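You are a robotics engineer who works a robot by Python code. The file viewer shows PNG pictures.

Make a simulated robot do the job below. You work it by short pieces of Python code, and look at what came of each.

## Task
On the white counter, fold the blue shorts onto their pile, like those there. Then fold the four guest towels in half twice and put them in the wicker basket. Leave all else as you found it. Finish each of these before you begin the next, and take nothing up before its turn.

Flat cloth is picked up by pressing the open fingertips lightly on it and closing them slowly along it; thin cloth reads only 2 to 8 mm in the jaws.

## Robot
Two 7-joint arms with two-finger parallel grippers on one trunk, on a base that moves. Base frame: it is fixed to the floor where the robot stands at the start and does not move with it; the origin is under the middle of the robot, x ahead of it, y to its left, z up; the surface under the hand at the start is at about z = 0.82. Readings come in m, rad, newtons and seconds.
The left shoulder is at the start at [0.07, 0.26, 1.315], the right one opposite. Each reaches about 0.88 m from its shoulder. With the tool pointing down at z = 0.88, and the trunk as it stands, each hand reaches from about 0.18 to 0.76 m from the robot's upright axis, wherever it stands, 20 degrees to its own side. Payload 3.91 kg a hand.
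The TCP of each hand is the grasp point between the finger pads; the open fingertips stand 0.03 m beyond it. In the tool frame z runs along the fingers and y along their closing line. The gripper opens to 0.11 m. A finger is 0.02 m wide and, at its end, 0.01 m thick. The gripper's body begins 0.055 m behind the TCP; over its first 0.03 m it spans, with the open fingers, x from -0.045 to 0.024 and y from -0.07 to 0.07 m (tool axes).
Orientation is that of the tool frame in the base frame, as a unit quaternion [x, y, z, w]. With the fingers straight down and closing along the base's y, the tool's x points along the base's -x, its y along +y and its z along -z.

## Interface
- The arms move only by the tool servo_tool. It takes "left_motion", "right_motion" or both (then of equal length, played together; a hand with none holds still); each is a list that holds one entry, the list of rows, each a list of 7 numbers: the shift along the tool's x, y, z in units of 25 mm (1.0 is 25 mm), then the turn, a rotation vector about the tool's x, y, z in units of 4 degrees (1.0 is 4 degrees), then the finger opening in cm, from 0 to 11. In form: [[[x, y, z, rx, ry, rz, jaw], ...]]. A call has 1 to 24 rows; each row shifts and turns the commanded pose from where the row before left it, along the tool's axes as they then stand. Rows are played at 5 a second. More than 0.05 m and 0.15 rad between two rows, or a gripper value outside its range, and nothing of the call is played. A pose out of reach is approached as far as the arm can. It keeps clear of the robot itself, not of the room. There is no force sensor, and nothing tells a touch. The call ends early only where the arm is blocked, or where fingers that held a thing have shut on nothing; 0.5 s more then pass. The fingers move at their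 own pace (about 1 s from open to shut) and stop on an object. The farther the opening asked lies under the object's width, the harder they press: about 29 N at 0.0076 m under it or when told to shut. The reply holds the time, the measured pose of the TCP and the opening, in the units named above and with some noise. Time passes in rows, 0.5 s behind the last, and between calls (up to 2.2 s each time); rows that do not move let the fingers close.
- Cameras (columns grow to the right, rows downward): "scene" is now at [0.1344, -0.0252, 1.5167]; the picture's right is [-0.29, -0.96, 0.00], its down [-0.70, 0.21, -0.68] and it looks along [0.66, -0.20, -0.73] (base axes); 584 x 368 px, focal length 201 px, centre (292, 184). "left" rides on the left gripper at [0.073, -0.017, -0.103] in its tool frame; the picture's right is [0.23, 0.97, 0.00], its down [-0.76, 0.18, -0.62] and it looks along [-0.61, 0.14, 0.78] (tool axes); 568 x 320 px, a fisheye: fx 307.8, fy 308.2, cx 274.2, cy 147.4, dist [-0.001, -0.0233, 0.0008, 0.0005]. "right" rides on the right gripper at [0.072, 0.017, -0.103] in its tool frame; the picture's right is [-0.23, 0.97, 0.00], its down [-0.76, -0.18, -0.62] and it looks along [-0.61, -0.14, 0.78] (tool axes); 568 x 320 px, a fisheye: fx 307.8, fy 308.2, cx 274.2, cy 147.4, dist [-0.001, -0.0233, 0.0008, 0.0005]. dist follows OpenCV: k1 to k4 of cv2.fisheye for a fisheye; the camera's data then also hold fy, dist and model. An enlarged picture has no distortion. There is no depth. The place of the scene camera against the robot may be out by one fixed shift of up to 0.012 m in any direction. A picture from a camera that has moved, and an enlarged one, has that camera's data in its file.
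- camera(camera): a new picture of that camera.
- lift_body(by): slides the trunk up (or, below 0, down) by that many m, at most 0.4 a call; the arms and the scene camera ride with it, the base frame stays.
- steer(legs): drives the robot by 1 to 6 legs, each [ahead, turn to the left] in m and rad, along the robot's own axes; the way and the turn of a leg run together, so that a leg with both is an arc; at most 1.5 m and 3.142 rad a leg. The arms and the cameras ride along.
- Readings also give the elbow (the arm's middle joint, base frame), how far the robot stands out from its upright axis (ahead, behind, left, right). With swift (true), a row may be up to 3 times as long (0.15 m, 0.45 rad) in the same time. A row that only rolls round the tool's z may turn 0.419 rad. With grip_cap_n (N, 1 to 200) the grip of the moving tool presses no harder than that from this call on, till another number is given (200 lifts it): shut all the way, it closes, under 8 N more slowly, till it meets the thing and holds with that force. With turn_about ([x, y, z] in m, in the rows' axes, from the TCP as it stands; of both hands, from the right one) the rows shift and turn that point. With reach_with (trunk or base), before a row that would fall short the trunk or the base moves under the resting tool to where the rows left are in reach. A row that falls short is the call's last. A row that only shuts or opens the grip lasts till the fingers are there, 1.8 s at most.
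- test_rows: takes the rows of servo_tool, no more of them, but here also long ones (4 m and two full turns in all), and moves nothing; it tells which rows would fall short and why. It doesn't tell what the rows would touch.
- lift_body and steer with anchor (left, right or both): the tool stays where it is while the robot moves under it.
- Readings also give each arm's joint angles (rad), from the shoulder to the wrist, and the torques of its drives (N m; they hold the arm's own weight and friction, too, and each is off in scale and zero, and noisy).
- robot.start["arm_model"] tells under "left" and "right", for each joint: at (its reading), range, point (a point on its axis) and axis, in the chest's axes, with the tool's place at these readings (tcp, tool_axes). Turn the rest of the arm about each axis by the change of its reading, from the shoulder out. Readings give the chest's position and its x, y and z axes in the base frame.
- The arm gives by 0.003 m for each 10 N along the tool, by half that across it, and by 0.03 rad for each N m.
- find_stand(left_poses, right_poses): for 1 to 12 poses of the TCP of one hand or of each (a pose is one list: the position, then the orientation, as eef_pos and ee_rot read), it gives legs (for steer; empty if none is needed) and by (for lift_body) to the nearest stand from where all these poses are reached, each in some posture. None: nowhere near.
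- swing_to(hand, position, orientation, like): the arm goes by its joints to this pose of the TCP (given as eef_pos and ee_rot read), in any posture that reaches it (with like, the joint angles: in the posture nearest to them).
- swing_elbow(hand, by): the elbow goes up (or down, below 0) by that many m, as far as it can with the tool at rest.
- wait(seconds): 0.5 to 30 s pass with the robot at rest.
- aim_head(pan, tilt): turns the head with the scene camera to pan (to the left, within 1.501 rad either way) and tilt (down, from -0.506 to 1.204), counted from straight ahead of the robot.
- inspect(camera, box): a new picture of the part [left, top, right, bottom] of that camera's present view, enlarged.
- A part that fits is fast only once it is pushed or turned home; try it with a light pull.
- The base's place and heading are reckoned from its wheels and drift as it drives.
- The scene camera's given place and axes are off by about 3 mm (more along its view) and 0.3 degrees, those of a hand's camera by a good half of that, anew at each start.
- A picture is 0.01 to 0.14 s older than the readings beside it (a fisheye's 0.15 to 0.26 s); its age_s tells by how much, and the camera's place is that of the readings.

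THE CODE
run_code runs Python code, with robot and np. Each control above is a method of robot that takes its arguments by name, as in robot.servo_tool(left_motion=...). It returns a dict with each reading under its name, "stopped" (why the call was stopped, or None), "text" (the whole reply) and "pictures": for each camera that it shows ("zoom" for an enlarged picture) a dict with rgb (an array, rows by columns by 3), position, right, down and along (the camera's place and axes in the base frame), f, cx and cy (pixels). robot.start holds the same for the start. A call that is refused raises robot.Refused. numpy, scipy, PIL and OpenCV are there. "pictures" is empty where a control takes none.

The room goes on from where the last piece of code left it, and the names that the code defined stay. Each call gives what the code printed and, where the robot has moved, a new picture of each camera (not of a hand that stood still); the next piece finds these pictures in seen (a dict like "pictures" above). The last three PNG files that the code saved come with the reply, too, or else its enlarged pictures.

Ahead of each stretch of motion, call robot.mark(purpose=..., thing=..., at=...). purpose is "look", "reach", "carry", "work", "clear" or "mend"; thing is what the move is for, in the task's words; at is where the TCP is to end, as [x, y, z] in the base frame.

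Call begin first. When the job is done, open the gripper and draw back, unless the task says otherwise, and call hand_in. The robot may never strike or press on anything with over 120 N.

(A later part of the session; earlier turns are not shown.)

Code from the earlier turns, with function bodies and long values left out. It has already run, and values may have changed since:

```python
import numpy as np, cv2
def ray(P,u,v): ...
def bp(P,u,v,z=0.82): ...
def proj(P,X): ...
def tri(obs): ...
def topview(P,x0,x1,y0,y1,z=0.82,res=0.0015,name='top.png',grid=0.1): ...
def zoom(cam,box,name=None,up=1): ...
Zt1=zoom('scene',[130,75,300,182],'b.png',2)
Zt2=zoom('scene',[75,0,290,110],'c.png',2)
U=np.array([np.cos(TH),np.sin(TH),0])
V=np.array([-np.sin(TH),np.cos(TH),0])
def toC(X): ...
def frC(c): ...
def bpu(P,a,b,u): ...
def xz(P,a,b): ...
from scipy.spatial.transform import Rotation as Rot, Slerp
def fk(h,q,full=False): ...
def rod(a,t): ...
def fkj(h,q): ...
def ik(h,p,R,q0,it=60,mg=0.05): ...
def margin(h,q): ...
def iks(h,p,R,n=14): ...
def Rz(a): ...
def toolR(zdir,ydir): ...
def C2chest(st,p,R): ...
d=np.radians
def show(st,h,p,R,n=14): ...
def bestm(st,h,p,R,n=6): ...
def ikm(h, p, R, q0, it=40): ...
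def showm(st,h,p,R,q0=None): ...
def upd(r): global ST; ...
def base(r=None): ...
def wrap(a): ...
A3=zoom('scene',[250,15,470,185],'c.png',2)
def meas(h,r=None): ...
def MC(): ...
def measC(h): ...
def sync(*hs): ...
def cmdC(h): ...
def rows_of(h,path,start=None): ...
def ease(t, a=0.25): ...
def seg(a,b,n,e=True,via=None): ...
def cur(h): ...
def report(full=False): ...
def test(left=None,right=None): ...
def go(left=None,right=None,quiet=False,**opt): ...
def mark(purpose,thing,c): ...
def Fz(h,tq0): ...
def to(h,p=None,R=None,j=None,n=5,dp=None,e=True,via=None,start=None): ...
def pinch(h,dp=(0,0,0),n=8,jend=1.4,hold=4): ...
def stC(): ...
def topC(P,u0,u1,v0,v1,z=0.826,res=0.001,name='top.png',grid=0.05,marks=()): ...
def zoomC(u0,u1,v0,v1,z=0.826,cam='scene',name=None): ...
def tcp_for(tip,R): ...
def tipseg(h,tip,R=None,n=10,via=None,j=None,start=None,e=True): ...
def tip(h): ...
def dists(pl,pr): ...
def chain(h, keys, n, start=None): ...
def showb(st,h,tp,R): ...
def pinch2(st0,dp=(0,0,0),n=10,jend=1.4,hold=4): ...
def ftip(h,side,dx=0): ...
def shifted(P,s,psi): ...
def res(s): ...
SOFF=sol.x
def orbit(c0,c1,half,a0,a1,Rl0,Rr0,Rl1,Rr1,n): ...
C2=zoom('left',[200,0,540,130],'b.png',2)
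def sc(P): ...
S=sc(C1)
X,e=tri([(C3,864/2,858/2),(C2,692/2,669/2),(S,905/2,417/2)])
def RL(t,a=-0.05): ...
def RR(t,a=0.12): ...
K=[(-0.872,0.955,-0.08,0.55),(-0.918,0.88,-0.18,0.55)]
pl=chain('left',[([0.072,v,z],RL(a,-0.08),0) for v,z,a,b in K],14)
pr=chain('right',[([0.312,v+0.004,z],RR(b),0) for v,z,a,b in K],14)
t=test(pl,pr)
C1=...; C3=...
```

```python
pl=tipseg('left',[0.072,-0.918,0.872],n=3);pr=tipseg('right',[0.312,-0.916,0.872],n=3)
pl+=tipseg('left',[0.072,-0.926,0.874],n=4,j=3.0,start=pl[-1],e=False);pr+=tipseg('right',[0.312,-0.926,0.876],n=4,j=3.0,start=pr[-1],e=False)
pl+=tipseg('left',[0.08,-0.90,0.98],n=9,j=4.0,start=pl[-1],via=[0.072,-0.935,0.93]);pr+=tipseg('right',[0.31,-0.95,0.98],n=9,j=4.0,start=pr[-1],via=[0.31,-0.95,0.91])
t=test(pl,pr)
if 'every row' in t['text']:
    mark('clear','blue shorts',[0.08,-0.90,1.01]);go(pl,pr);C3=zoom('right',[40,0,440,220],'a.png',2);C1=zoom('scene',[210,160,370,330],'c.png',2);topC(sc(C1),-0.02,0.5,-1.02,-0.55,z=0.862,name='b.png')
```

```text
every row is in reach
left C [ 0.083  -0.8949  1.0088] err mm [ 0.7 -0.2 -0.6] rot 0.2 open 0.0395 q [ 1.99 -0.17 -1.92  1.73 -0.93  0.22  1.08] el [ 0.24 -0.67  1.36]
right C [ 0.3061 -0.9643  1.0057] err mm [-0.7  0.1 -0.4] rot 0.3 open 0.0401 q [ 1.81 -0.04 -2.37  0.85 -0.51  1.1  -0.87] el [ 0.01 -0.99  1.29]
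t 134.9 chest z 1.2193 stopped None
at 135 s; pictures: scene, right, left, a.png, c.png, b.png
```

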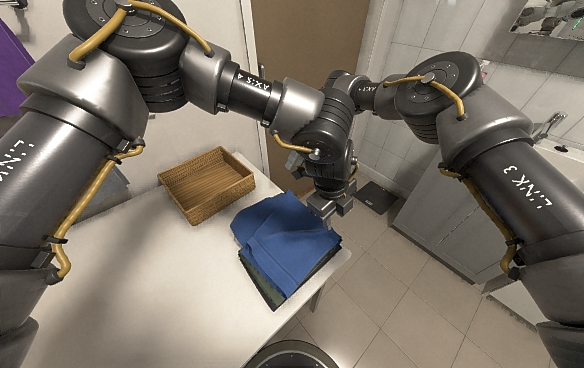

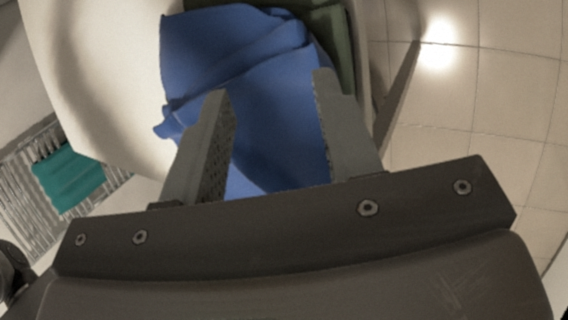

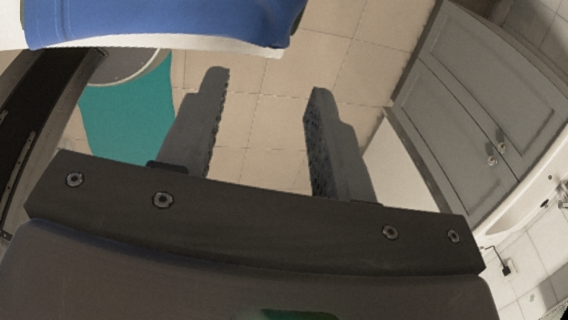

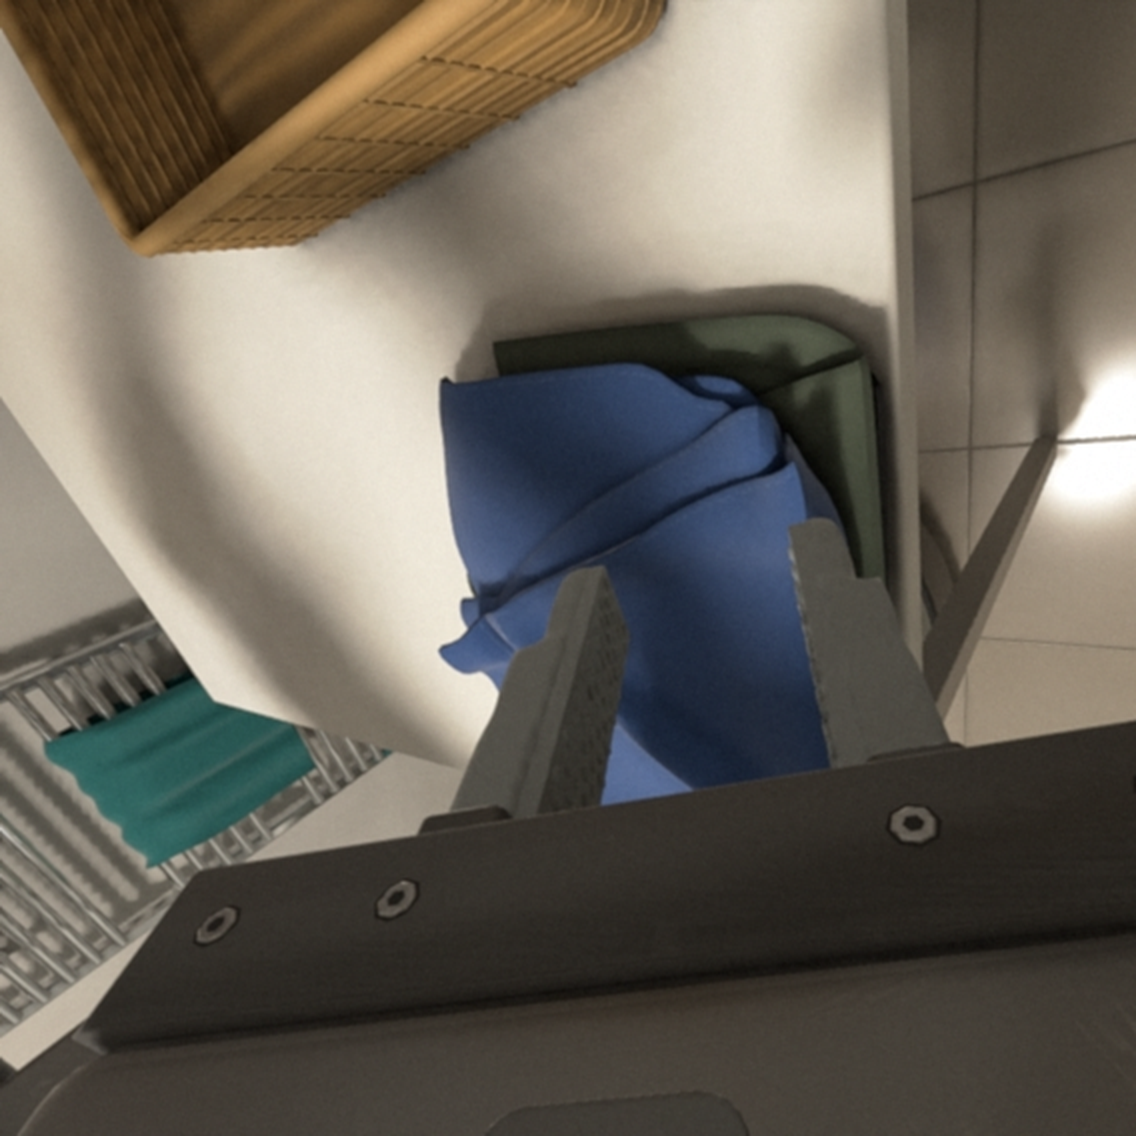

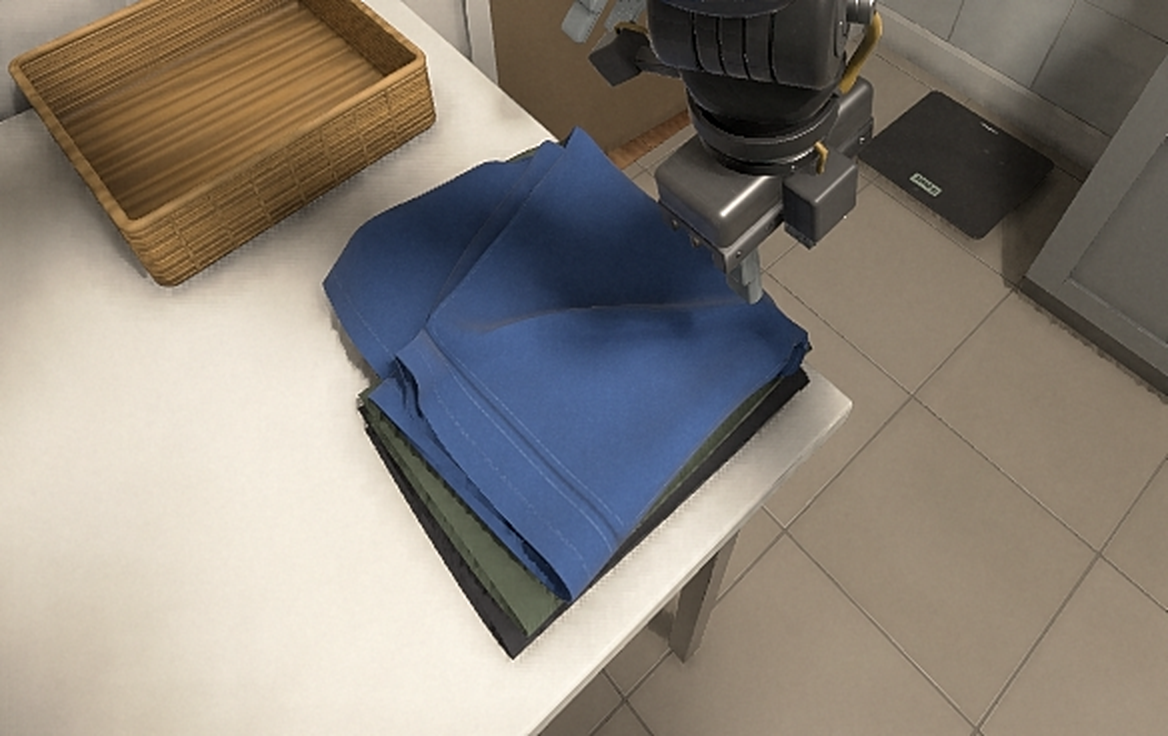

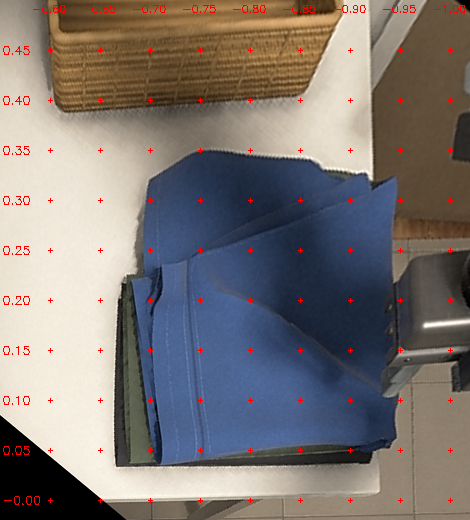

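```python
S=sc(C1)
for n,a,b in [('top fold corner',(793,464),(577,127)),('2nd',(765,407),(552,141)),('waist corner top',(440,652),(397,352)),('waist corner low',(463,602),(370,392)),('hem',(443,383),(323,283))]:
    X,e=tri([(C3,a[0]/2,a[1]/2),(S,b[0]/2,b[1]/2)]);print(n,toC(X),e)
C2=zoom('left',[0,0,340,110],'a.png',2)
C4=zoom('scene',[225,180,350,315],'b.png',2)
```

```text
top fold corner [ 0.3093 -0.9316  0.882 ] [array([3.1, 2.7]), array([-1.7, -0.3])]
2nd [ 0.3247 -0.9149  0.8637] [array([4. , 3.7]), array([-2.2, -0.5])]
waist corner top [ 0.2157 -0.7056  0.9007] [array([2.1, 1.2]), array([-1.9, -0.7])]
waist corner low [ 0.2257 -0.6826  0.8581] [array([1.7, 1.1]), array([-1.6, -0.6])]
hem [ 0.3466 -0.7024  0.8295] [array([2.9, 2.1]), array([-1.9, -1.1])]
at 135 s; pictures: a.png, b.png
```

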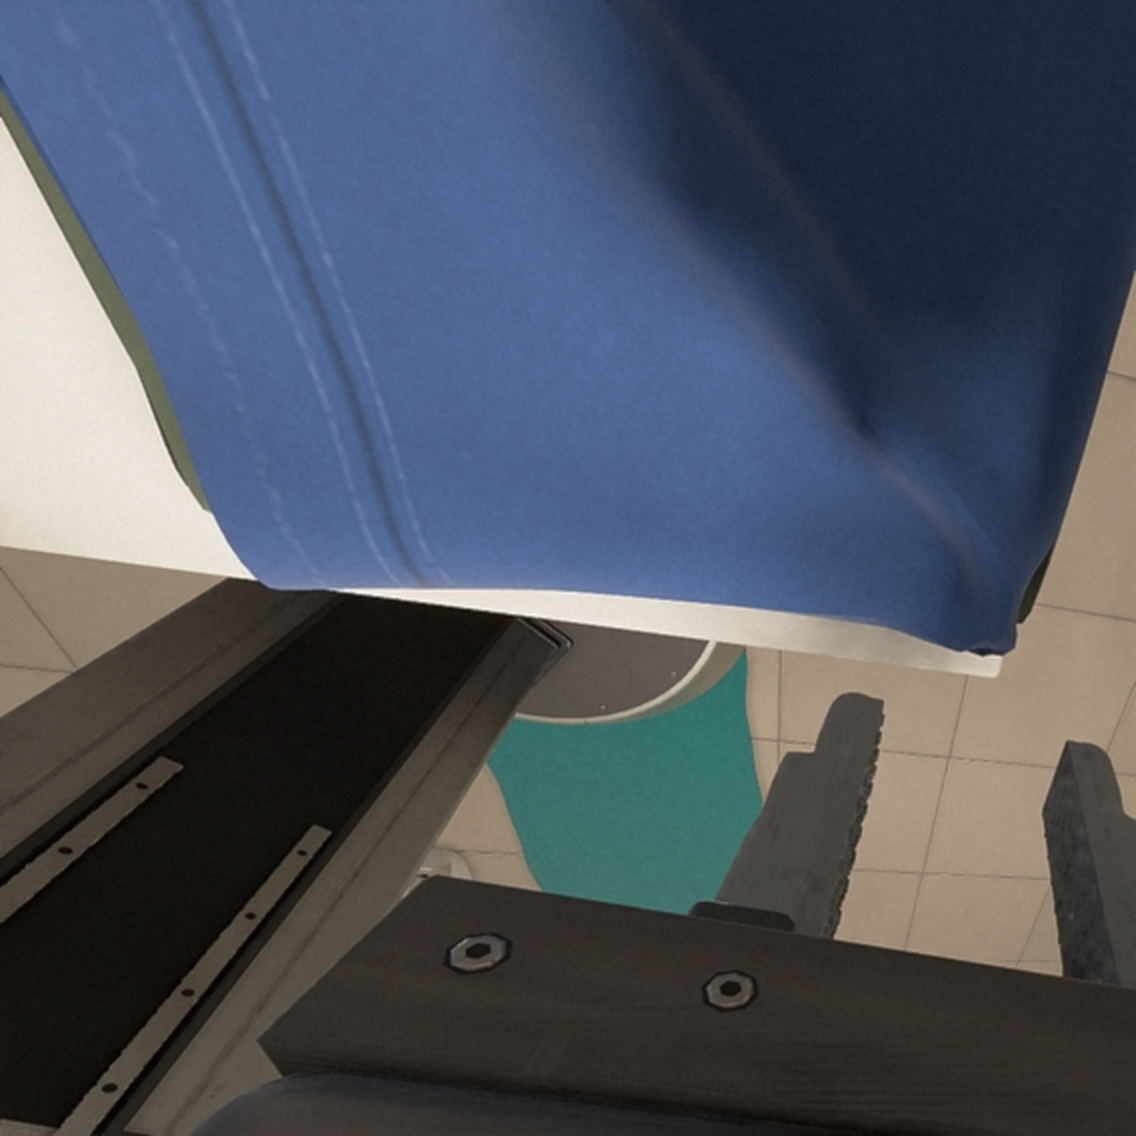

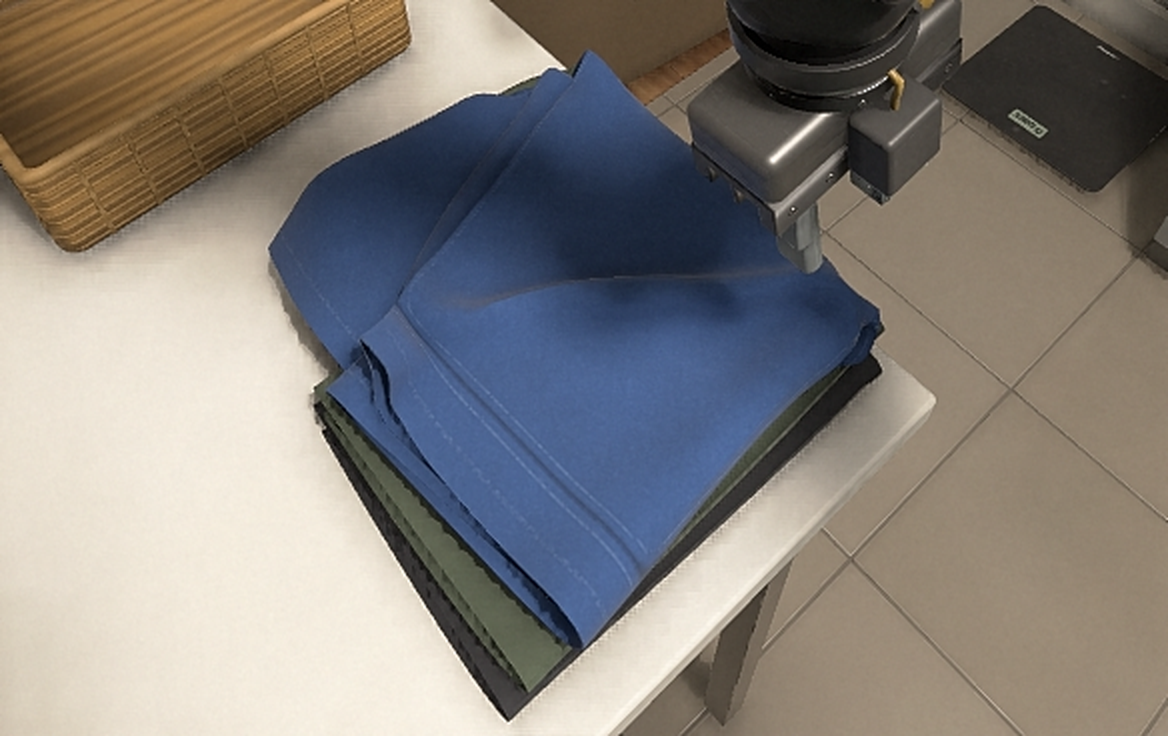

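```python
# two early head views; the second is shifted back by the odometry drift (0.002,0.007)
def adj(P,psi,dc=(0,0,0)):
    Q=shifted(P,SOFF,d(psi));Q['position']=Q['position']+dc[0]*U+dc[1]*V;return Q
T1=adj(Zt1,-22.9,(0.002,0.007));T2=adj(Zt2,-22.9,(0.002,0.007));A3a=adj(A3,57)
def tr(n,*ob):
    X,e=tri([(P,a/2,b/2) for P,a,b in ob]);print(n,toC(X),[tuple(x) for x in np.round(e,1).tolist()]);return toC(X)
tr('low rail R end',(T1,1034,107),(A3a,801,563));tr('low rail L end',(T1,125,402),(A3a,160,415))
tr('up rail R end',(T2,1072,87),(A3a,1005,140));tr('low mount R',(T1,936,61),(A3a,802,495));tr('low mount L',(T1,85,314),(A3a,219,372))
tr('purple TL',(T2,698,101),(A3a,548,74));tr('purple TR',(T2,1028,68),(A3a,939,106));tr('purple BL',(T2,776,437),(A3a,487,356));tr('purple BR',(T2,1044,380),(A3a,787,425))
tr('yellow TR',(T2,640,109),(A3a,493,69));tr('yellow BL',(T2,369,552),(A3a,195,311));tr('yellow BR',(T2,728,447),(A3a,443,348))
tr('grey TL',(T1,665,198),(A3a,466,469));tr('grey TR',(T1,985,99),(A3a,751,534));tr('grey BL',(T1,722,463),(A3a,433,641));tr('grey BR',(T1,1000,358),(A3a,663,710))
tr('orange TL',(T1,205,343),(A3a,201,408));tr('orange TR',(T1,615,214),(A3a,429,459));tr('orange BL',(T1,350,640),(A3a,202,582));tr('orange BR',(T1,680,482),(A3a,397,627))
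tr('basket rim FL',(C3,143,244),(S,131,229))
for z in [0.895,0.905]: print(z,[toC(bp(S,a/2,b/2,z)) for a,b in [(131,229),(426,57),(10,67)]])
print([toC(bp(S,a/2,b/2,0.82)) for a,b in [(168,286),(437,120)]],toC(bp(C3,298/2,244/2,0.82)),toC(bp(C3,668/2,20/2,0.82)))
```

```text
low rail R end [ 0.5862 -0.5731  1.1281] [(-1.3, -2.9), (-0.7, 2.6)]
low rail L end [0.5982 0.002  1.1215] [(-1.5, -1.9), (-0.1, 1.2)]
up rail R end [ 0.6175 -0.5734  1.395 ] [(-0.3, -1.7), (-0.8, 2.0)]
low mount R [ 0.6965 -0.568   1.1269] [(-0.9, -2.1), (-0.5, 1.8)]
low mount L [ 0.707  -0.0034  1.1219] [(-1.5, -2.0), (-0.1, 1.2)]
purple TL [ 0.63   -0.3095  1.4067] [(-0.3, -0.8), (-0.1, 0.7)]
purple TR [ 0.6117 -0.5339  1.4086] [(-0.4, -1.9), (-0.8, 2.1)]
purple BL [ 0.6212 -0.3014  1.2235] [(-1.0, -2.1), (-0.3, 1.9)]
purple BR [ 0.6146 -0.5275  1.2173] [(-0.6, -1.7), (-0.5, 1.9)]
yellow TR [ 0.6274 -0.2732  1.4068] [(-0.5, -1.4), (-0.2, 1.1)]
yellow BL [ 0.6196 -0.0335  1.2174] [(-1.0, -1.4), (-0.0, 1.0)]
yellow BR [ 0.6189 -0.2653  1.2251] [(-0.8, -1.6), (-0.2, 1.4)]
grey TL [ 0.5964 -0.3048  1.1384] [(-1.0, -1.9), (-0.2, 1.4)]
grey TR [ 0.5843 -0.532   1.1439] [(-1.2, -2.6), (-0.6, 2.3)]
grey BL [ 0.5949 -0.2994  0.9498] [(-0.4, -0.5), (-0.1, 0.4)]
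grey BR [ 0.5766 -0.5237  0.9585] [(-1.7, -2.7), (-0.5, 2.6)]
orange TL [ 0.5995 -0.0443  1.1374] [(-1.5, -2.0), (-0.1, 1.3)]
orange TR [ 0.5951 -0.2718  1.1398] [(-1.4, -2.5), (-0.3, 1.8)]
orange BL [ 0.586  -0.0368  0.9433] [(-1.4, -1.7), (-0.1, 1.1)]
orange BR [ 0.5859 -0.263   0.9582] [(-1.6, -2.2), (-0.3, 1.7)]
basket rim FL [ 0.4308 -0.6072  0.8968] [(4.2, 2.5), (-1.6, -1.5)]
0.895 [array([ 0.4282, -0.6079,  0.895 ]), array([ 0.4489, -0.8758,  0.895 ]), array([ 0.6709, -0.5877,  0.895 ])]
0.905 [array([ 0.4185, -0.6082,  0.905 ]), array([ 0.4388, -0.871 ,  0.905 ]), array([ 0.6566, -0.5884,  0.905 ])]
[array([ 0.4263, -0.6082,  0.82  ]), array([ 0.4433, -0.8724,  0.82  ])] [ 0.4293 -0.6069  0.82  ] [ 0.4494 -0.8699  0.82  ]
at 135 s; pictures: none, as the robot has not moved
```

```python
def pairR(h,a,tilt,splay,flip=False):
    # a: heading of the 'forward' direction (chord is across it); tilt toward forward; splay: fingers point inward
    sg=1 if h=='left' else -1
    R=toolR([0,0,-1],[sg*(-1 if flip else 1),0,0])
    R=rod([0,1,0],-d(tilt))@rod([1,0,0],-sg*d(splay))@R
    return Rz(d(a))@R
def pairP(c,a,half):
    e=np.array([-np.sin(d(a)),np.cos(d(a)),0])*half;return np.array(c)+e,np.array(c)-e
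print(pairR('left',0,40,12)[:,2],pairR('right',0,40,12)[:,2])
def cyc(u0,v0,zc,steps):
    q={'left':np.array([2.1,0.2,-2,1.5,-0.9,0.6,2.0]),'right':np.array([2.1,0.2,-2,1.5,-0.9,0.6,1.6])}
    for nm,psi,c,a,half,tilt,splay in steps:
        s=(u0,v0,d(psi),zc);o=nm.ljust(10)
        for h,p in zip(('left','right'),pairP(c,a,half)):
            R=pairR(h,a,tilt,splay);qq,e,pts=ikm(h,*C2chest(s,tcp_for(p,R),R),q[h],it=12)
            if e<1e-3: q[h]=qq
            el=Rz(d(psi))@pts[3]+[u0,v0,zc]
            o+=(' X%.3f'%e if e>1e-3 else ' m%.2f'%margin(h,qq))+' %s el%s |'%(np.round(qq,1),np.round(el,2))
        print(o)
steps=[('purple',5,[0.625,-0.42,1.395],0,0.095,40,12),('off',5,[0.42,-0.44,1.45],0,0.095,40,12),('touch',5,[0.37,-0.52,1.03],-45,0.095,20,12),('laid',5,[0.24,-0.39,0.835],-45,0.095,25,12),
('pinch2',5,[0.31,-0.46,0.825],45,0.09,0,12),('lift',5,[0.38,-0.46,1.02],35,0.09,10,12),('over',-20,[0.63,-0.73,0.97],4,0.09,20,12),('in',-20,[0.52,-0.735,0.845],4,0.09,15,8),
('yellow',22,[0.625,-0.155,1.395],0,0.095,40,12),('orange',22,[0.60,-0.155,1.123],0,0.095,40,12),('grey',5,[0.60,-0.42,1.123],0,0.095,40,12)]
for zc in [1.22,1.32]: print(zc);cyc(-0.10,-0.50,zc,steps)
```

```text
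[ 0.6287 -0.2079 -0.7493] [ 0.6287  0.2079 -0.7493]
1.22
purple     m0.34 [ 2.4  0.  -2.2  0.7 -1.   0.8  0.8] el[ 0.22 -0.23  1.49] | m0.34 [ 2.4 -0.1 -2.2  0.7 -1.1  0.7  1. ] el[ 0.25 -0.68  1.49] |
off        m0.21 [ 2.8  0.3 -1.9  1.5 -1.2  0.6  1.2] el[ 0.08 -0.12  1.56] | m0.16 [ 2.8  0.2 -1.9  1.5 -1.3  0.6  1.4] el[ 0.13 -0.8   1.57] |
touch      m0.57 [ 1.9  0.3 -1.9  1.7 -0.9  0.3  0.6] el[ 0.29 -0.13  1.34] | X0.018 [ 2.7 -0.3 -2.5  2.5 -0.3 -0.1  3. ] el[ 0.16 -0.62  1.53] |
laid       m0.35 [ 1.3  0.8 -1.8  2.2 -0.9 -0.3  0.3] el[0.21 0.03 1.15] | X0.109 [ 1.5 -0.4 -2.   1.9 -1.4 -0.3  3. ] el[ 0.32 -0.56  1.19] |
pinch2     m0.23 [ 1.6  0.1 -2.1  2.3 -1.  -0.5  2.7] el[ 0.32 -0.17  1.22] | m0.46 [ 1.6  0.2 -2.   1.7 -1.   0.1  0.8] el[ 0.37 -0.78  1.21] |
lift       m0.25 [ 2.2  0.2 -2.   2.3 -1.   0.   2.5] el[ 0.26 -0.16  1.42] | m0.49 [ 2.   0.4 -2.   1.8 -1.   0.3  1. ] el[ 0.34 -0.83  1.36] |
over       m0.42 [ 1.8  0.1 -2.   1.1 -1.   0.   1.4] el[ 0.41 -0.38  1.29] | X0.026 [ 1.6 -0.2 -2.5  0.1 -0.6  1.1  0.7] el[ 0.25 -0.84  1.24] |
in         m0.42 [ 1.6  0.1 -2.   1.4 -1.1 -0.2  1.7] el[ 0.42 -0.4   1.22] | m0.50 [ 1.5  0.1 -1.9  0.9 -1.   0.2  0.4] el[ 0.23 -0.91  1.19] |
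yellow     X0.066 [ 2.2  0.1 -2.5  0.5 -0.1  1.2  1.2] el[ 0.2  -0.14  1.38] | X0.054 [ 2.4 -0.3 -2.5  0.6 -0.9  0.9  1.5] el[ 0.27 -0.46  1.42] |
orange     m0.62 [ 1.9  0.3 -1.9  0.8 -0.8  0.4  0.3] el[ 0.17 -0.03  1.32] | m0.33 [ 2.  -0.1 -2.   1.1 -1.1 -0.1  1.6] el[ 0.36 -0.54  1.38] |
grey       m0.51 [ 2.   0.4 -1.8  1.5 -1.  -0.1  1. ] el[ 0.27 -0.08  1.35] | m0.46 [ 2.1  0.3 -1.9  1.6 -1.  -0.2  1.4] el[ 0.33 -0.79  1.39] |
1.32
purple     m0.45 [ 2.3  0.2 -2.   1.1 -1.   0.3  0.9] el[ 0.24 -0.15  1.55] | m0.41 [ 2.3  0.1 -2.   1.2 -1.1  0.3  1.2] el[ 0.28 -0.75  1.57] |
off        m0.33 [ 2.6  0.5 -1.8  1.9 -1.1  0.3  1.4] el[ 0.11 -0.08  1.62] | m0.28 [ 2.7  0.3 -1.8  1.9 -1.2  0.3  1.7] el[ 0.17 -0.83  1.65] |
touch      m0.57 [ 1.7  0.3 -1.9  1.7 -0.9  0.1  0.5] el[ 0.31 -0.13  1.36] | X0.035 [ 2.3 -0.2 -2.5  2.4 -0.6 -0.3  3. ] el[ 0.28 -0.63  1.54] |
laid       m0.58 [ 1.   0.7 -1.6  1.9 -0.8 -0.4 -0. ] el[0.18 0.02 1.16] | X0.078 [ 1.2 -0.4 -2.2  1.7 -1.4 -0.6  3. ] el[ 0.29 -0.56  1.18] |
pinch2     m0.40 [ 1.3  0.2 -2.   2.  -1.1 -0.7  2.4] el[ 0.29 -0.14  1.19] | m0.46 [ 1.3  0.2 -2.   1.5 -1.   0.   0.6] el[ 0.36 -0.77  1.22] |
lift       m0.29 [ 1.9  0.2 -2.1  2.2 -1.  -0.3  2.5] el[ 0.31 -0.17  1.43] | m0.50 [ 1.8  0.4 -1.9  1.8 -1.   0.1  0.9] el[ 0.36 -0.83  1.38] |
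over       m0.44 [ 1.5  0.2 -1.8  1.  -1.  -0.2  1.2] el[ 0.42 -0.38  1.3 ] | X0.038 [ 1.4 -0.2 -2.5  0.1 -0.4  1.   0.8] el[ 0.25 -0.84  1.28] |
in         m0.43 [ 1.3  0.1 -1.8  1.1 -1.  -0.4  1.4] el[ 0.4  -0.39  1.21] | m0.40 [ 1.3 -0.  -2.   0.6 -0.8  0.3  0.3] el[ 0.23 -0.87  1.22] |
yellow     X0.060 [ 2.1  0.  -2.5  0.4 -0.2  1.1  1. ] el[ 0.22 -0.15  1.43] | m0.11 [ 2.2 -0.3 -2.4  0.6 -1.1  0.6  1.3] el[ 0.29 -0.49  1.52] |
orange     m0.67 [ 1.7  0.3 -1.7  0.9 -0.8  0.2  0.2] el[ 0.17 -0.01  1.35] | m0.35 [ 1.8 -0.  -1.9  1.2 -1.1 -0.3  1.5] el[ 0.39 -0.54  1.4 ] |
grey       m0.56 [ 1.7  0.4 -1.7  1.6 -0.9 -0.3  0.9] el[ 0.28 -0.07  1.37] | m0.47 [ 1.8  0.3 -1.9  1.6 -1.  -0.4  1.3] el[ 0.36 -0.8   1.4 ] |
at 135 s; pictures: none, as the robot has not moved
```

```python
st=stC()
def toRob(X):
    c=toC(X);return Rz(-st[2])@(c-[st[0],st[1],0])
o=toRob(C2['position'])
for px in [(230,577),(0,725),(330,597),(0,850),(515,622),(50,1136),(548,655),(130,1136),(568,650),(405,895)]:
    dd=toRob(bp(C2,px[0]/2,px[1]/2,0.0))-o
    print(px,[np.round((o+dd*((y-o[1])/dd[1]))[[0,2]],3) for y in (0.09,-0.09)])
def cyc(u0,v0,zc,steps):
    q={'left':np.array([2.1,0.2,-2,1.5,-0.9,0.6,-1.5]),'right':np.array([2.1,0.2,-2,1.5,-0.9,0.6,1.6])}
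    for nm,psi,c,a,half,tilt,splay in steps:
        s=(u0,v0,d(psi),zc);o=nm.ljust(8)
        for h,p in zip(('left','right'),pairP(c,a,half)):
            R=pairR(h,a,tilt,splay,h=='left');qq,e,pts=ikm(h,*C2chest(s,tcp_for(p,R),R),q[h],it=12)
            if e<1e-3: q[h]=qq
            el=Rz(d(psi))@pts[3]+[u0,v0,zc]
            o+=(' X%.3f'%e if e>1e-3 else ' m%.2f'%margin(h,qq))+' %s el%s |'%(np.round(qq,1),np.round(el,2))
        print(o)
steps=[('purple',5,[0.625,-0.42,1.395],0,0.095,35,10),('off',5,[0.43,-0.44,1.45],0,0.095,35,10),('touch',5,[0.45,-0.46,1.03],0,0.095,20,10),('laid',5,[0.27,-0.46,0.835],0,0.095,30,10),
('pinch2',5,[0.37,-0.46,0.825],90,0.09,0,10),('lift',5,[0.40,-0.46,1.0],60,0.09,10,10),('over',-20,[0.645,-0.725,0.96],4,0.09,25,8),('in',-20,[0.56,-0.73,0.845],4,0.09,15,8),('near',-20,[0.46,-0.74,0.845],4,0.09,0,8),
('yellow',22,[0.625,-0.155,1.395],0,0.095,35,10),('orange',22,[0.60,-0.155,1.123],0,0.095,35,10),('laid',22,[0.27,-0.36,0.835],22,0.095,30,10),('grey',5,[0.60,-0.42,1.123],0,0.095,35,10)]
for u0,v0,zc in [(-0.06,-0.5,1.3)]: print(zc);cyc(u0,v0,zc,steps)
```

```text
(230, 577) [array([0.017, 0.564]), array([0.723, 1.394])]
(0, 725) [array([0.007, 0.74 ]), array([0.729, 1.298])]
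(330, 597) [array([-0.214,  0.233]), array([0.85 , 1.575])]
(0, 850) [array([-0.212,  0.666]), array([0.849, 1.339])]
(515, 622) [array([3.132, 5.163]), array([-0.98, -1.12])]
(50, 1136) [array([25.455, 10.651]), array([-13.183,  -4.12 ])]
(548, 655) [array([1.411, 2.505]), array([-0.039,  0.333])]
(130, 1136) [array([2.777, 2.007]), array([-0.785,  0.605])]
(568, 650) [array([1.246, 2.307]), array([0.052, 0.441])]
(405, 895) [array([1.339, 1.769]), array([0.001, 0.736])]
1.3
purple   m0.45 [ 2.4  0.2 -2.1  1.2 -1.   0.5 -2.1] el[ 0.25 -0.16  1.57] | m0.39 [ 2.4  0.1 -2.1  1.2 -1.1  0.4  1.2] el[ 0.29 -0.74  1.58] |
off      m0.25 [ 2.7  0.4 -1.9  1.8 -1.2  0.5 -1.7] el[ 0.13 -0.1   1.62] | m0.21 [ 2.8  0.3 -1.8  1.8 -1.2  0.5  1.6] el[ 0.18 -0.81  1.64] |
touch    m0.46 [ 1.9  0.4 -2.   2.1 -1.  -0.2 -1.6] el[ 0.33 -0.1   1.39] | m0.38 [ 1.9  0.3 -2.   2.1 -1.  -0.3  1.8] el[ 0.39 -0.81  1.42] |
laid     X0.002 [ 1.4 -0.2 -2.5  2.3 -1.4 -1.2 -0.5] el[ 0.35 -0.29  1.2 ] | X0.022 [ 1.4 -0.4 -2.5  2.3 -1.4 -1.   3. ] el[ 0.35 -0.57  1.22] |
pinch2   m0.23 [ 1.4 -0.2 -2.2  2.  -1.2 -0.5  0.5] el[ 0.35 -0.29  1.23] | m0.24 [ 1.4 -0.2 -2.1  1.  -1.1  0.3 -0.3] el[ 0.39 -0.63  1.23] |
lift     m0.26 [ 2.  -0.1 -2.1  2.3 -1.1 -0.2  0.1] el[ 0.34 -0.27  1.43] | m0.51 [ 1.8  0.2 -2.   1.6 -1.   0.3  0.4] el[ 0.41 -0.78  1.37] |
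over     m0.42 [ 1.6  0.1 -2.   1.2 -1.  -0.2 -1.7] el[ 0.46 -0.39  1.31] | m0.32 [ 1.5 -0.1 -2.2  0.5 -0.7  0.5  0.5] el[ 0.29 -0.84  1.27] |
in       m0.44 [ 1.4  0.1 -1.9  1.2 -1.  -0.3 -1.7] el[ 0.45 -0.39  1.22] | m0.43 [ 1.4  0.  -2.   0.6 -0.9  0.2  0.3] el[ 0.27 -0.88  1.21] |
near     m0.47 [ 1.4  0.1 -2.   1.4 -1.  -0.1 -1.4] el[ 0.45 -0.4   1.24] | m0.44 [ 1.4  0.1 -2.   1.  -1.   0.3  0.5] el[ 0.26 -0.92  1.24] |
yellow   X0.013 [ 2.1 -0.1 -2.5  0.2 -0.7  1.3 -2.6] el[ 0.22 -0.12  1.49] | m0.04 [ 2.3 -0.4 -2.5  0.6 -1.1  0.8  1.4] el[ 0.3  -0.47  1.52] |
orange   m0.42 [ 1.9  0.4 -2.1  1.1 -0.6  0.3 -2.6] el[ 0.19 -0.    1.4 ] | m0.32 [ 1.9 -0.1 -2.   1.2 -1.1 -0.1  1.7] el[ 0.41 -0.53  1.42] |
laid     m0.06 [ 1.4 -0.2 -2.5  2.3 -1.4 -1.2 -0.5] el[ 0.27 -0.17  1.2 ] | m0.06 [ 1.4 -0.2 -2.5  2.2 -1.4 -1.1  2.6] el[ 0.4  -0.49  1.21] |
grey     m0.51 [ 1.9  0.4 -1.9  1.7 -1.  -0.2 -2. ] el[ 0.31 -0.08  1.41] | m0.45 [ 2.   0.2 -2.   1.7 -1.  -0.2  1.5] el[ 0.38 -0.78  1.44] |
at 135 s; pictures: none, as the robot has not moved
```

```python
def PR(h,a=0,tilt=0,splay=10): return pairR(h,a,tilt,splay,h=='left')
def pair_path(keys,n,half0=None,a0=None,start=None,acc=0.15):
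    # keys: (centre, heading a, half, tilt, splay, jaw[, weight]); both hands keep their spacing along the way
    from scipy.interpolate import PchipInterpolator
    s0=start or (cur('left'),cur('right'))
    tl,tr_=[s[0]+0.03*s[1][:,2] for s in s0];e=tl-tr_
    a00=np.degrees(np.arctan2(-e[0],e[1]));a00+=360*np.round((keys[0][1]-a00)/360)
    rowsK=[np.r_[(tl+tr_)/2,a00,np.hypot(e[0],e[1])/2,e[2]/2,s0[0][2],s0[1][2]]]+[np.r_[k[0],k[1],k[2],0,k[5],k[5]] for k in keys];rowsK=np.array(rowsK)
    Rs={h:[s0[i][1]]+[PR(h,k[1],k[3],k[4]) for k in keys] for i,h in enumerate(('left','right'))}
    w=[max(np.linalg.norm(rowsK[i+1,:3]-rowsK[i,:3]),Rot.from_matrix(Rs['left'][i].T@Rs['left'][i+1]).magnitude()/3.5,1e-3) if len(k)<7 else k[6] for i,k in enumerate(keys)]
    t=np.r_[0,np.cumsum(w)];t/=t[-1];s=ease(np.arange(1,n+1)/n,acc).clip(0,1)
    X=PchipInterpolator(t,rowsK)(s) if len(keys)>1 else rowsK[0]+(rowsK[1]-rowsK[0])*s[:,None]
    out={}
    for i,h in enumerate(('left','right')):
        RR_=Slerp(t,Rot.from_matrix(np.array(Rs[h])))(s).as_matrix();out[h]=[]
        for x,R in zip(X,RR_):
            p=pairP(x[:3],x[3],x[4])[i]+np.array([0,0,x[5]*(1-2*i)]);out[h].append((p-0.03*R[:,2],R,float(np.clip(x[6+i],0,11))))
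    return out['left'],out['right']
def test2(pl,pr):
    # test in one go, thinned to 24 rows
    idx=np.unique(np.round(np.linspace(0,len(pl)-1,min(24,len(pl)))).astype(int))
    t=test([pl[i] for i in idx],[pr[i] for i in idx]);return 'every row' in t['text']
def to_now(c,a,stN):
    # pose that, after the base has moved to stN, will be at (c,a)
    st=stC();p=Rz(st[2]-stN[2])@(np.array(c)-[stN[0],stN[1],0])+[st[0],st[1],0];return p,a+np.degrees(st[2]-stN[2])
mark('reach','purple guest towel',[0.605,-0.42,1.42])
r=upd(robot.lift_body(by=0.10));sync()
stA=(-0.11,-0.558,d(10))
zax=PR('left',0,38,0)[:,2];c,a=to_now(np.array([0.625,-0.42,1.395])-0.13*zax,0,stA);print(c,a)
pl,pr=pair_path([(c,a,0.095,38,10,6.0)],24,acc=0.2)
print(np.abs(np.array(rows_of('left',pl)[0])).max(0),np.abs(np.array(rows_of('right',pr)[0])).max(0));test2(pl,pr)
```

```text
[ 0.3444 -0.9474  1.4974] -49.600198470506996
[0.5635 1.0629 0.9068 0.1907 0.5263 1.8417 6.    ] [0.3417 0.4511 0.9533 0.0757 0.8803 1.5036 6.    ]
every row is in reach
at 137 s; pictures: scene, right, left
```

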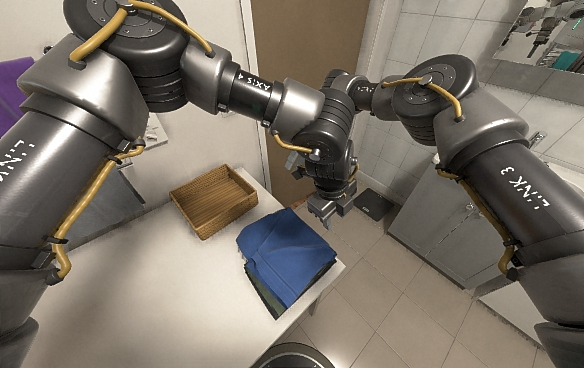

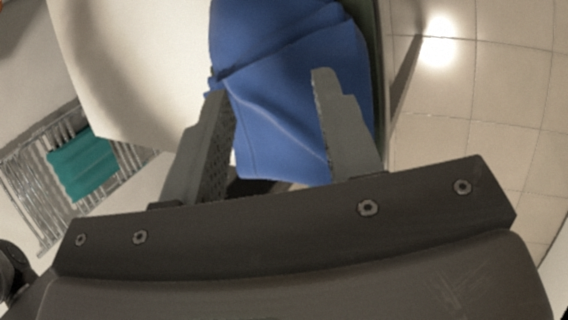

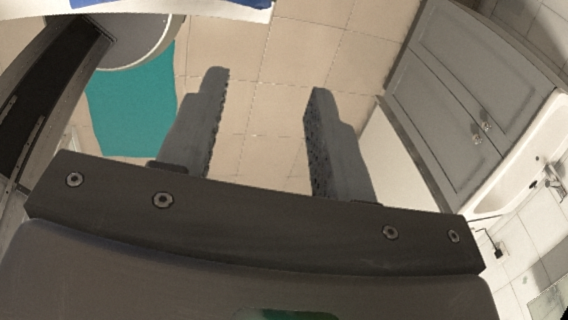

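```python
D3=zoom('right',[180,0,400,190],'a.png',2);D1=zoom('scene',[228,198,346,325],'b.png',2)
```

```text
at 137 s; pictures: a.png, b.png
```

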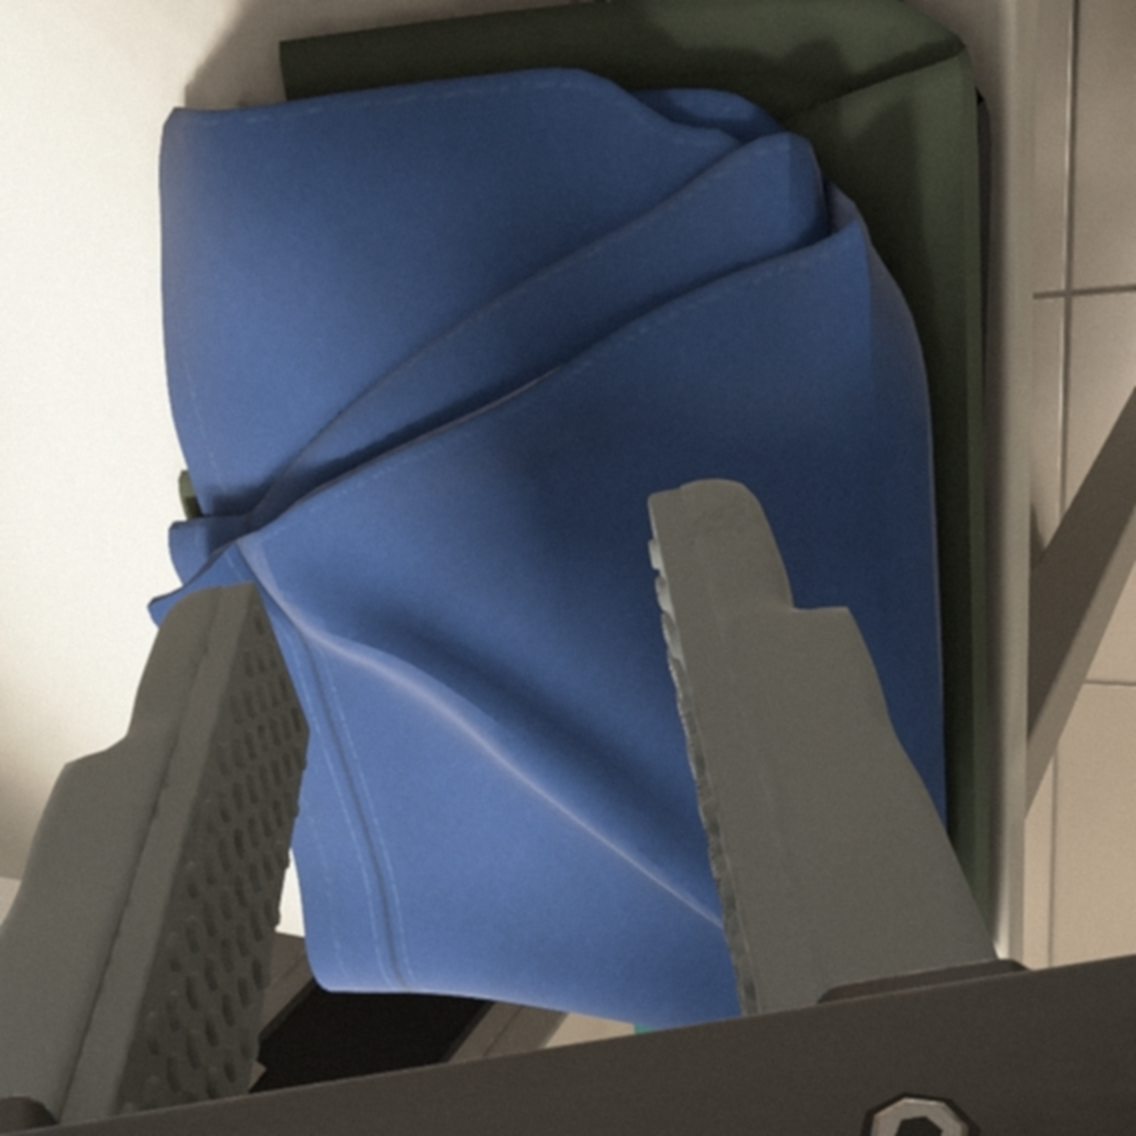

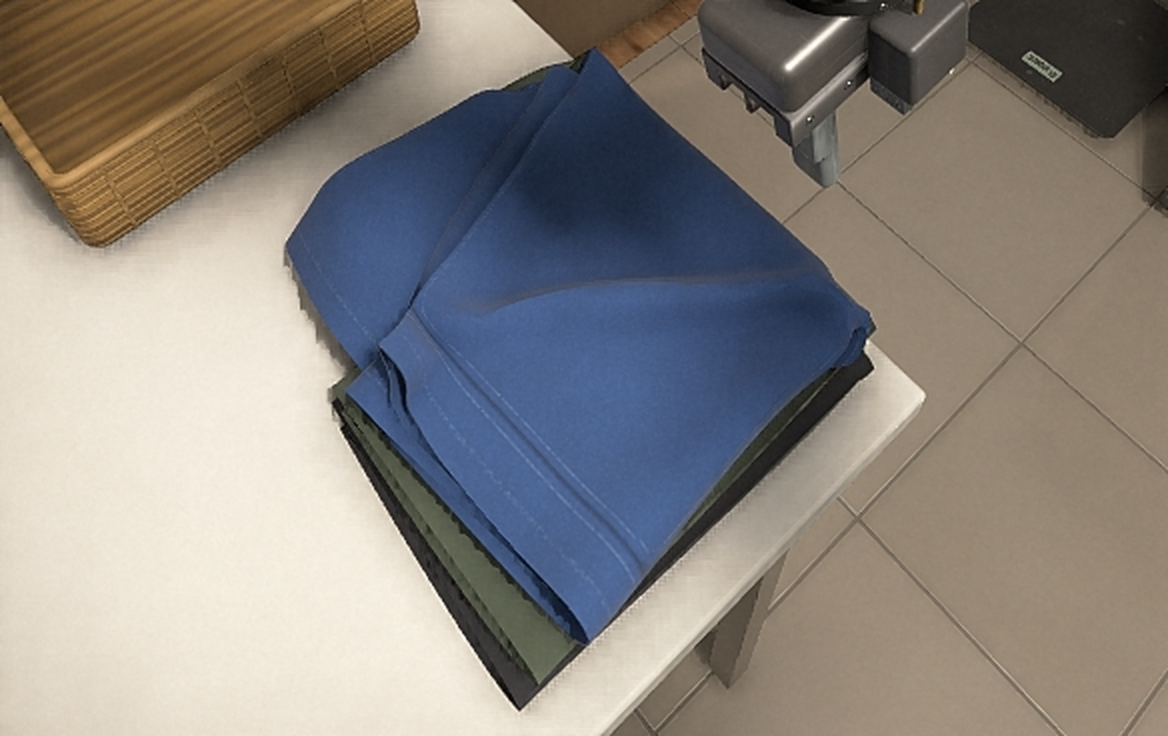

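```python
go(pl,pr)
robot.aim_head(pan=0.0,tilt=0.55)
r=upd(robot.steer(legs=[[0.08,float(stA[2]-stC()[2])]]));sync();report();print(stC(),tip('left'),tip('right'))
```

```text
left C [ 0.408  -0.8701  1.5223] err mm [-0.9 -1.6  1.6] rot 0.3 open 0.0595 q [ 2.54  0.13 -2.25  1.02 -0.89  0.77 -2.2 ] el [ 0.23 -0.51  1.62]
right C [ 0.2572 -0.9983  1.5219] err mm [0.9 0.2 1.2] rot 0.2 open 0.0581 q [ 2.54 -0.01 -2.05  1.   -1.25  0.54  1.18] el [-0.1  -0.9   1.62]
t 141.9 chest z 1.3194 stopped None
left C [ 0.5266 -0.3219  1.5224] err mm [0. 0. 0.] rot 0.0 open 0.0595 q [ 2.54  0.13 -2.25  1.02 -0.89  0.77 -2.21] el [ 0.14 -0.22  1.62]
right C [ 0.5267 -0.5197  1.5217] err mm [0. 0. 0.] rot 0.0 open 0.0581 q [ 2.54 -0.01 -2.05  1.   -1.26  0.54  1.17] el [ 0.22 -0.73  1.62]
t 145.9 chest z 1.3194 stopped None
(np.float64(-0.11209672293209837), np.float64(-0.5571802802575522), np.float64(0.1726696818737646), np.float64(1.3194)) [ 0.5446 -0.3273  1.499 ] [ 0.5449 -0.5146  1.4984]
at 146 s; pictures: scene, right, left
```

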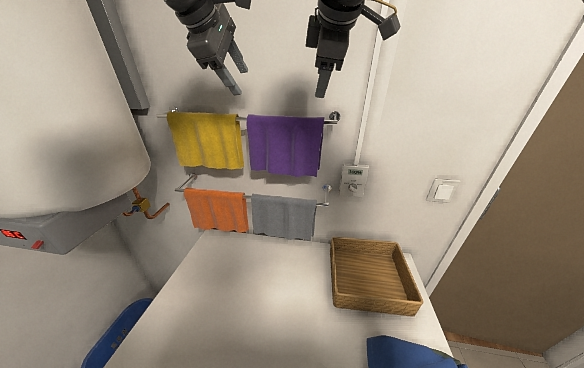

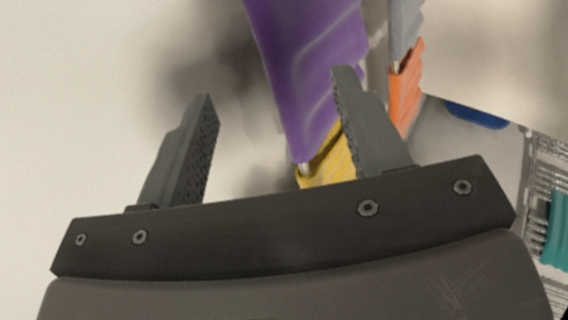

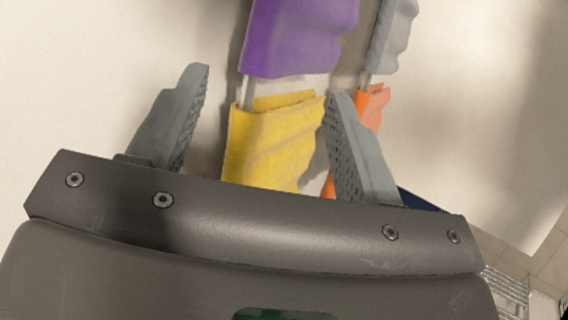

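```python
E1=sc(zoom('scene',[155,100,350,245],'a.png',2));E2=zoom('left',[200,0,420,130],'b.png',2);E3=zoom('right',[200,0,440,120],'c.png',2)
```

```text
at 146 s; pictures: a.png, b.png, c.png
```

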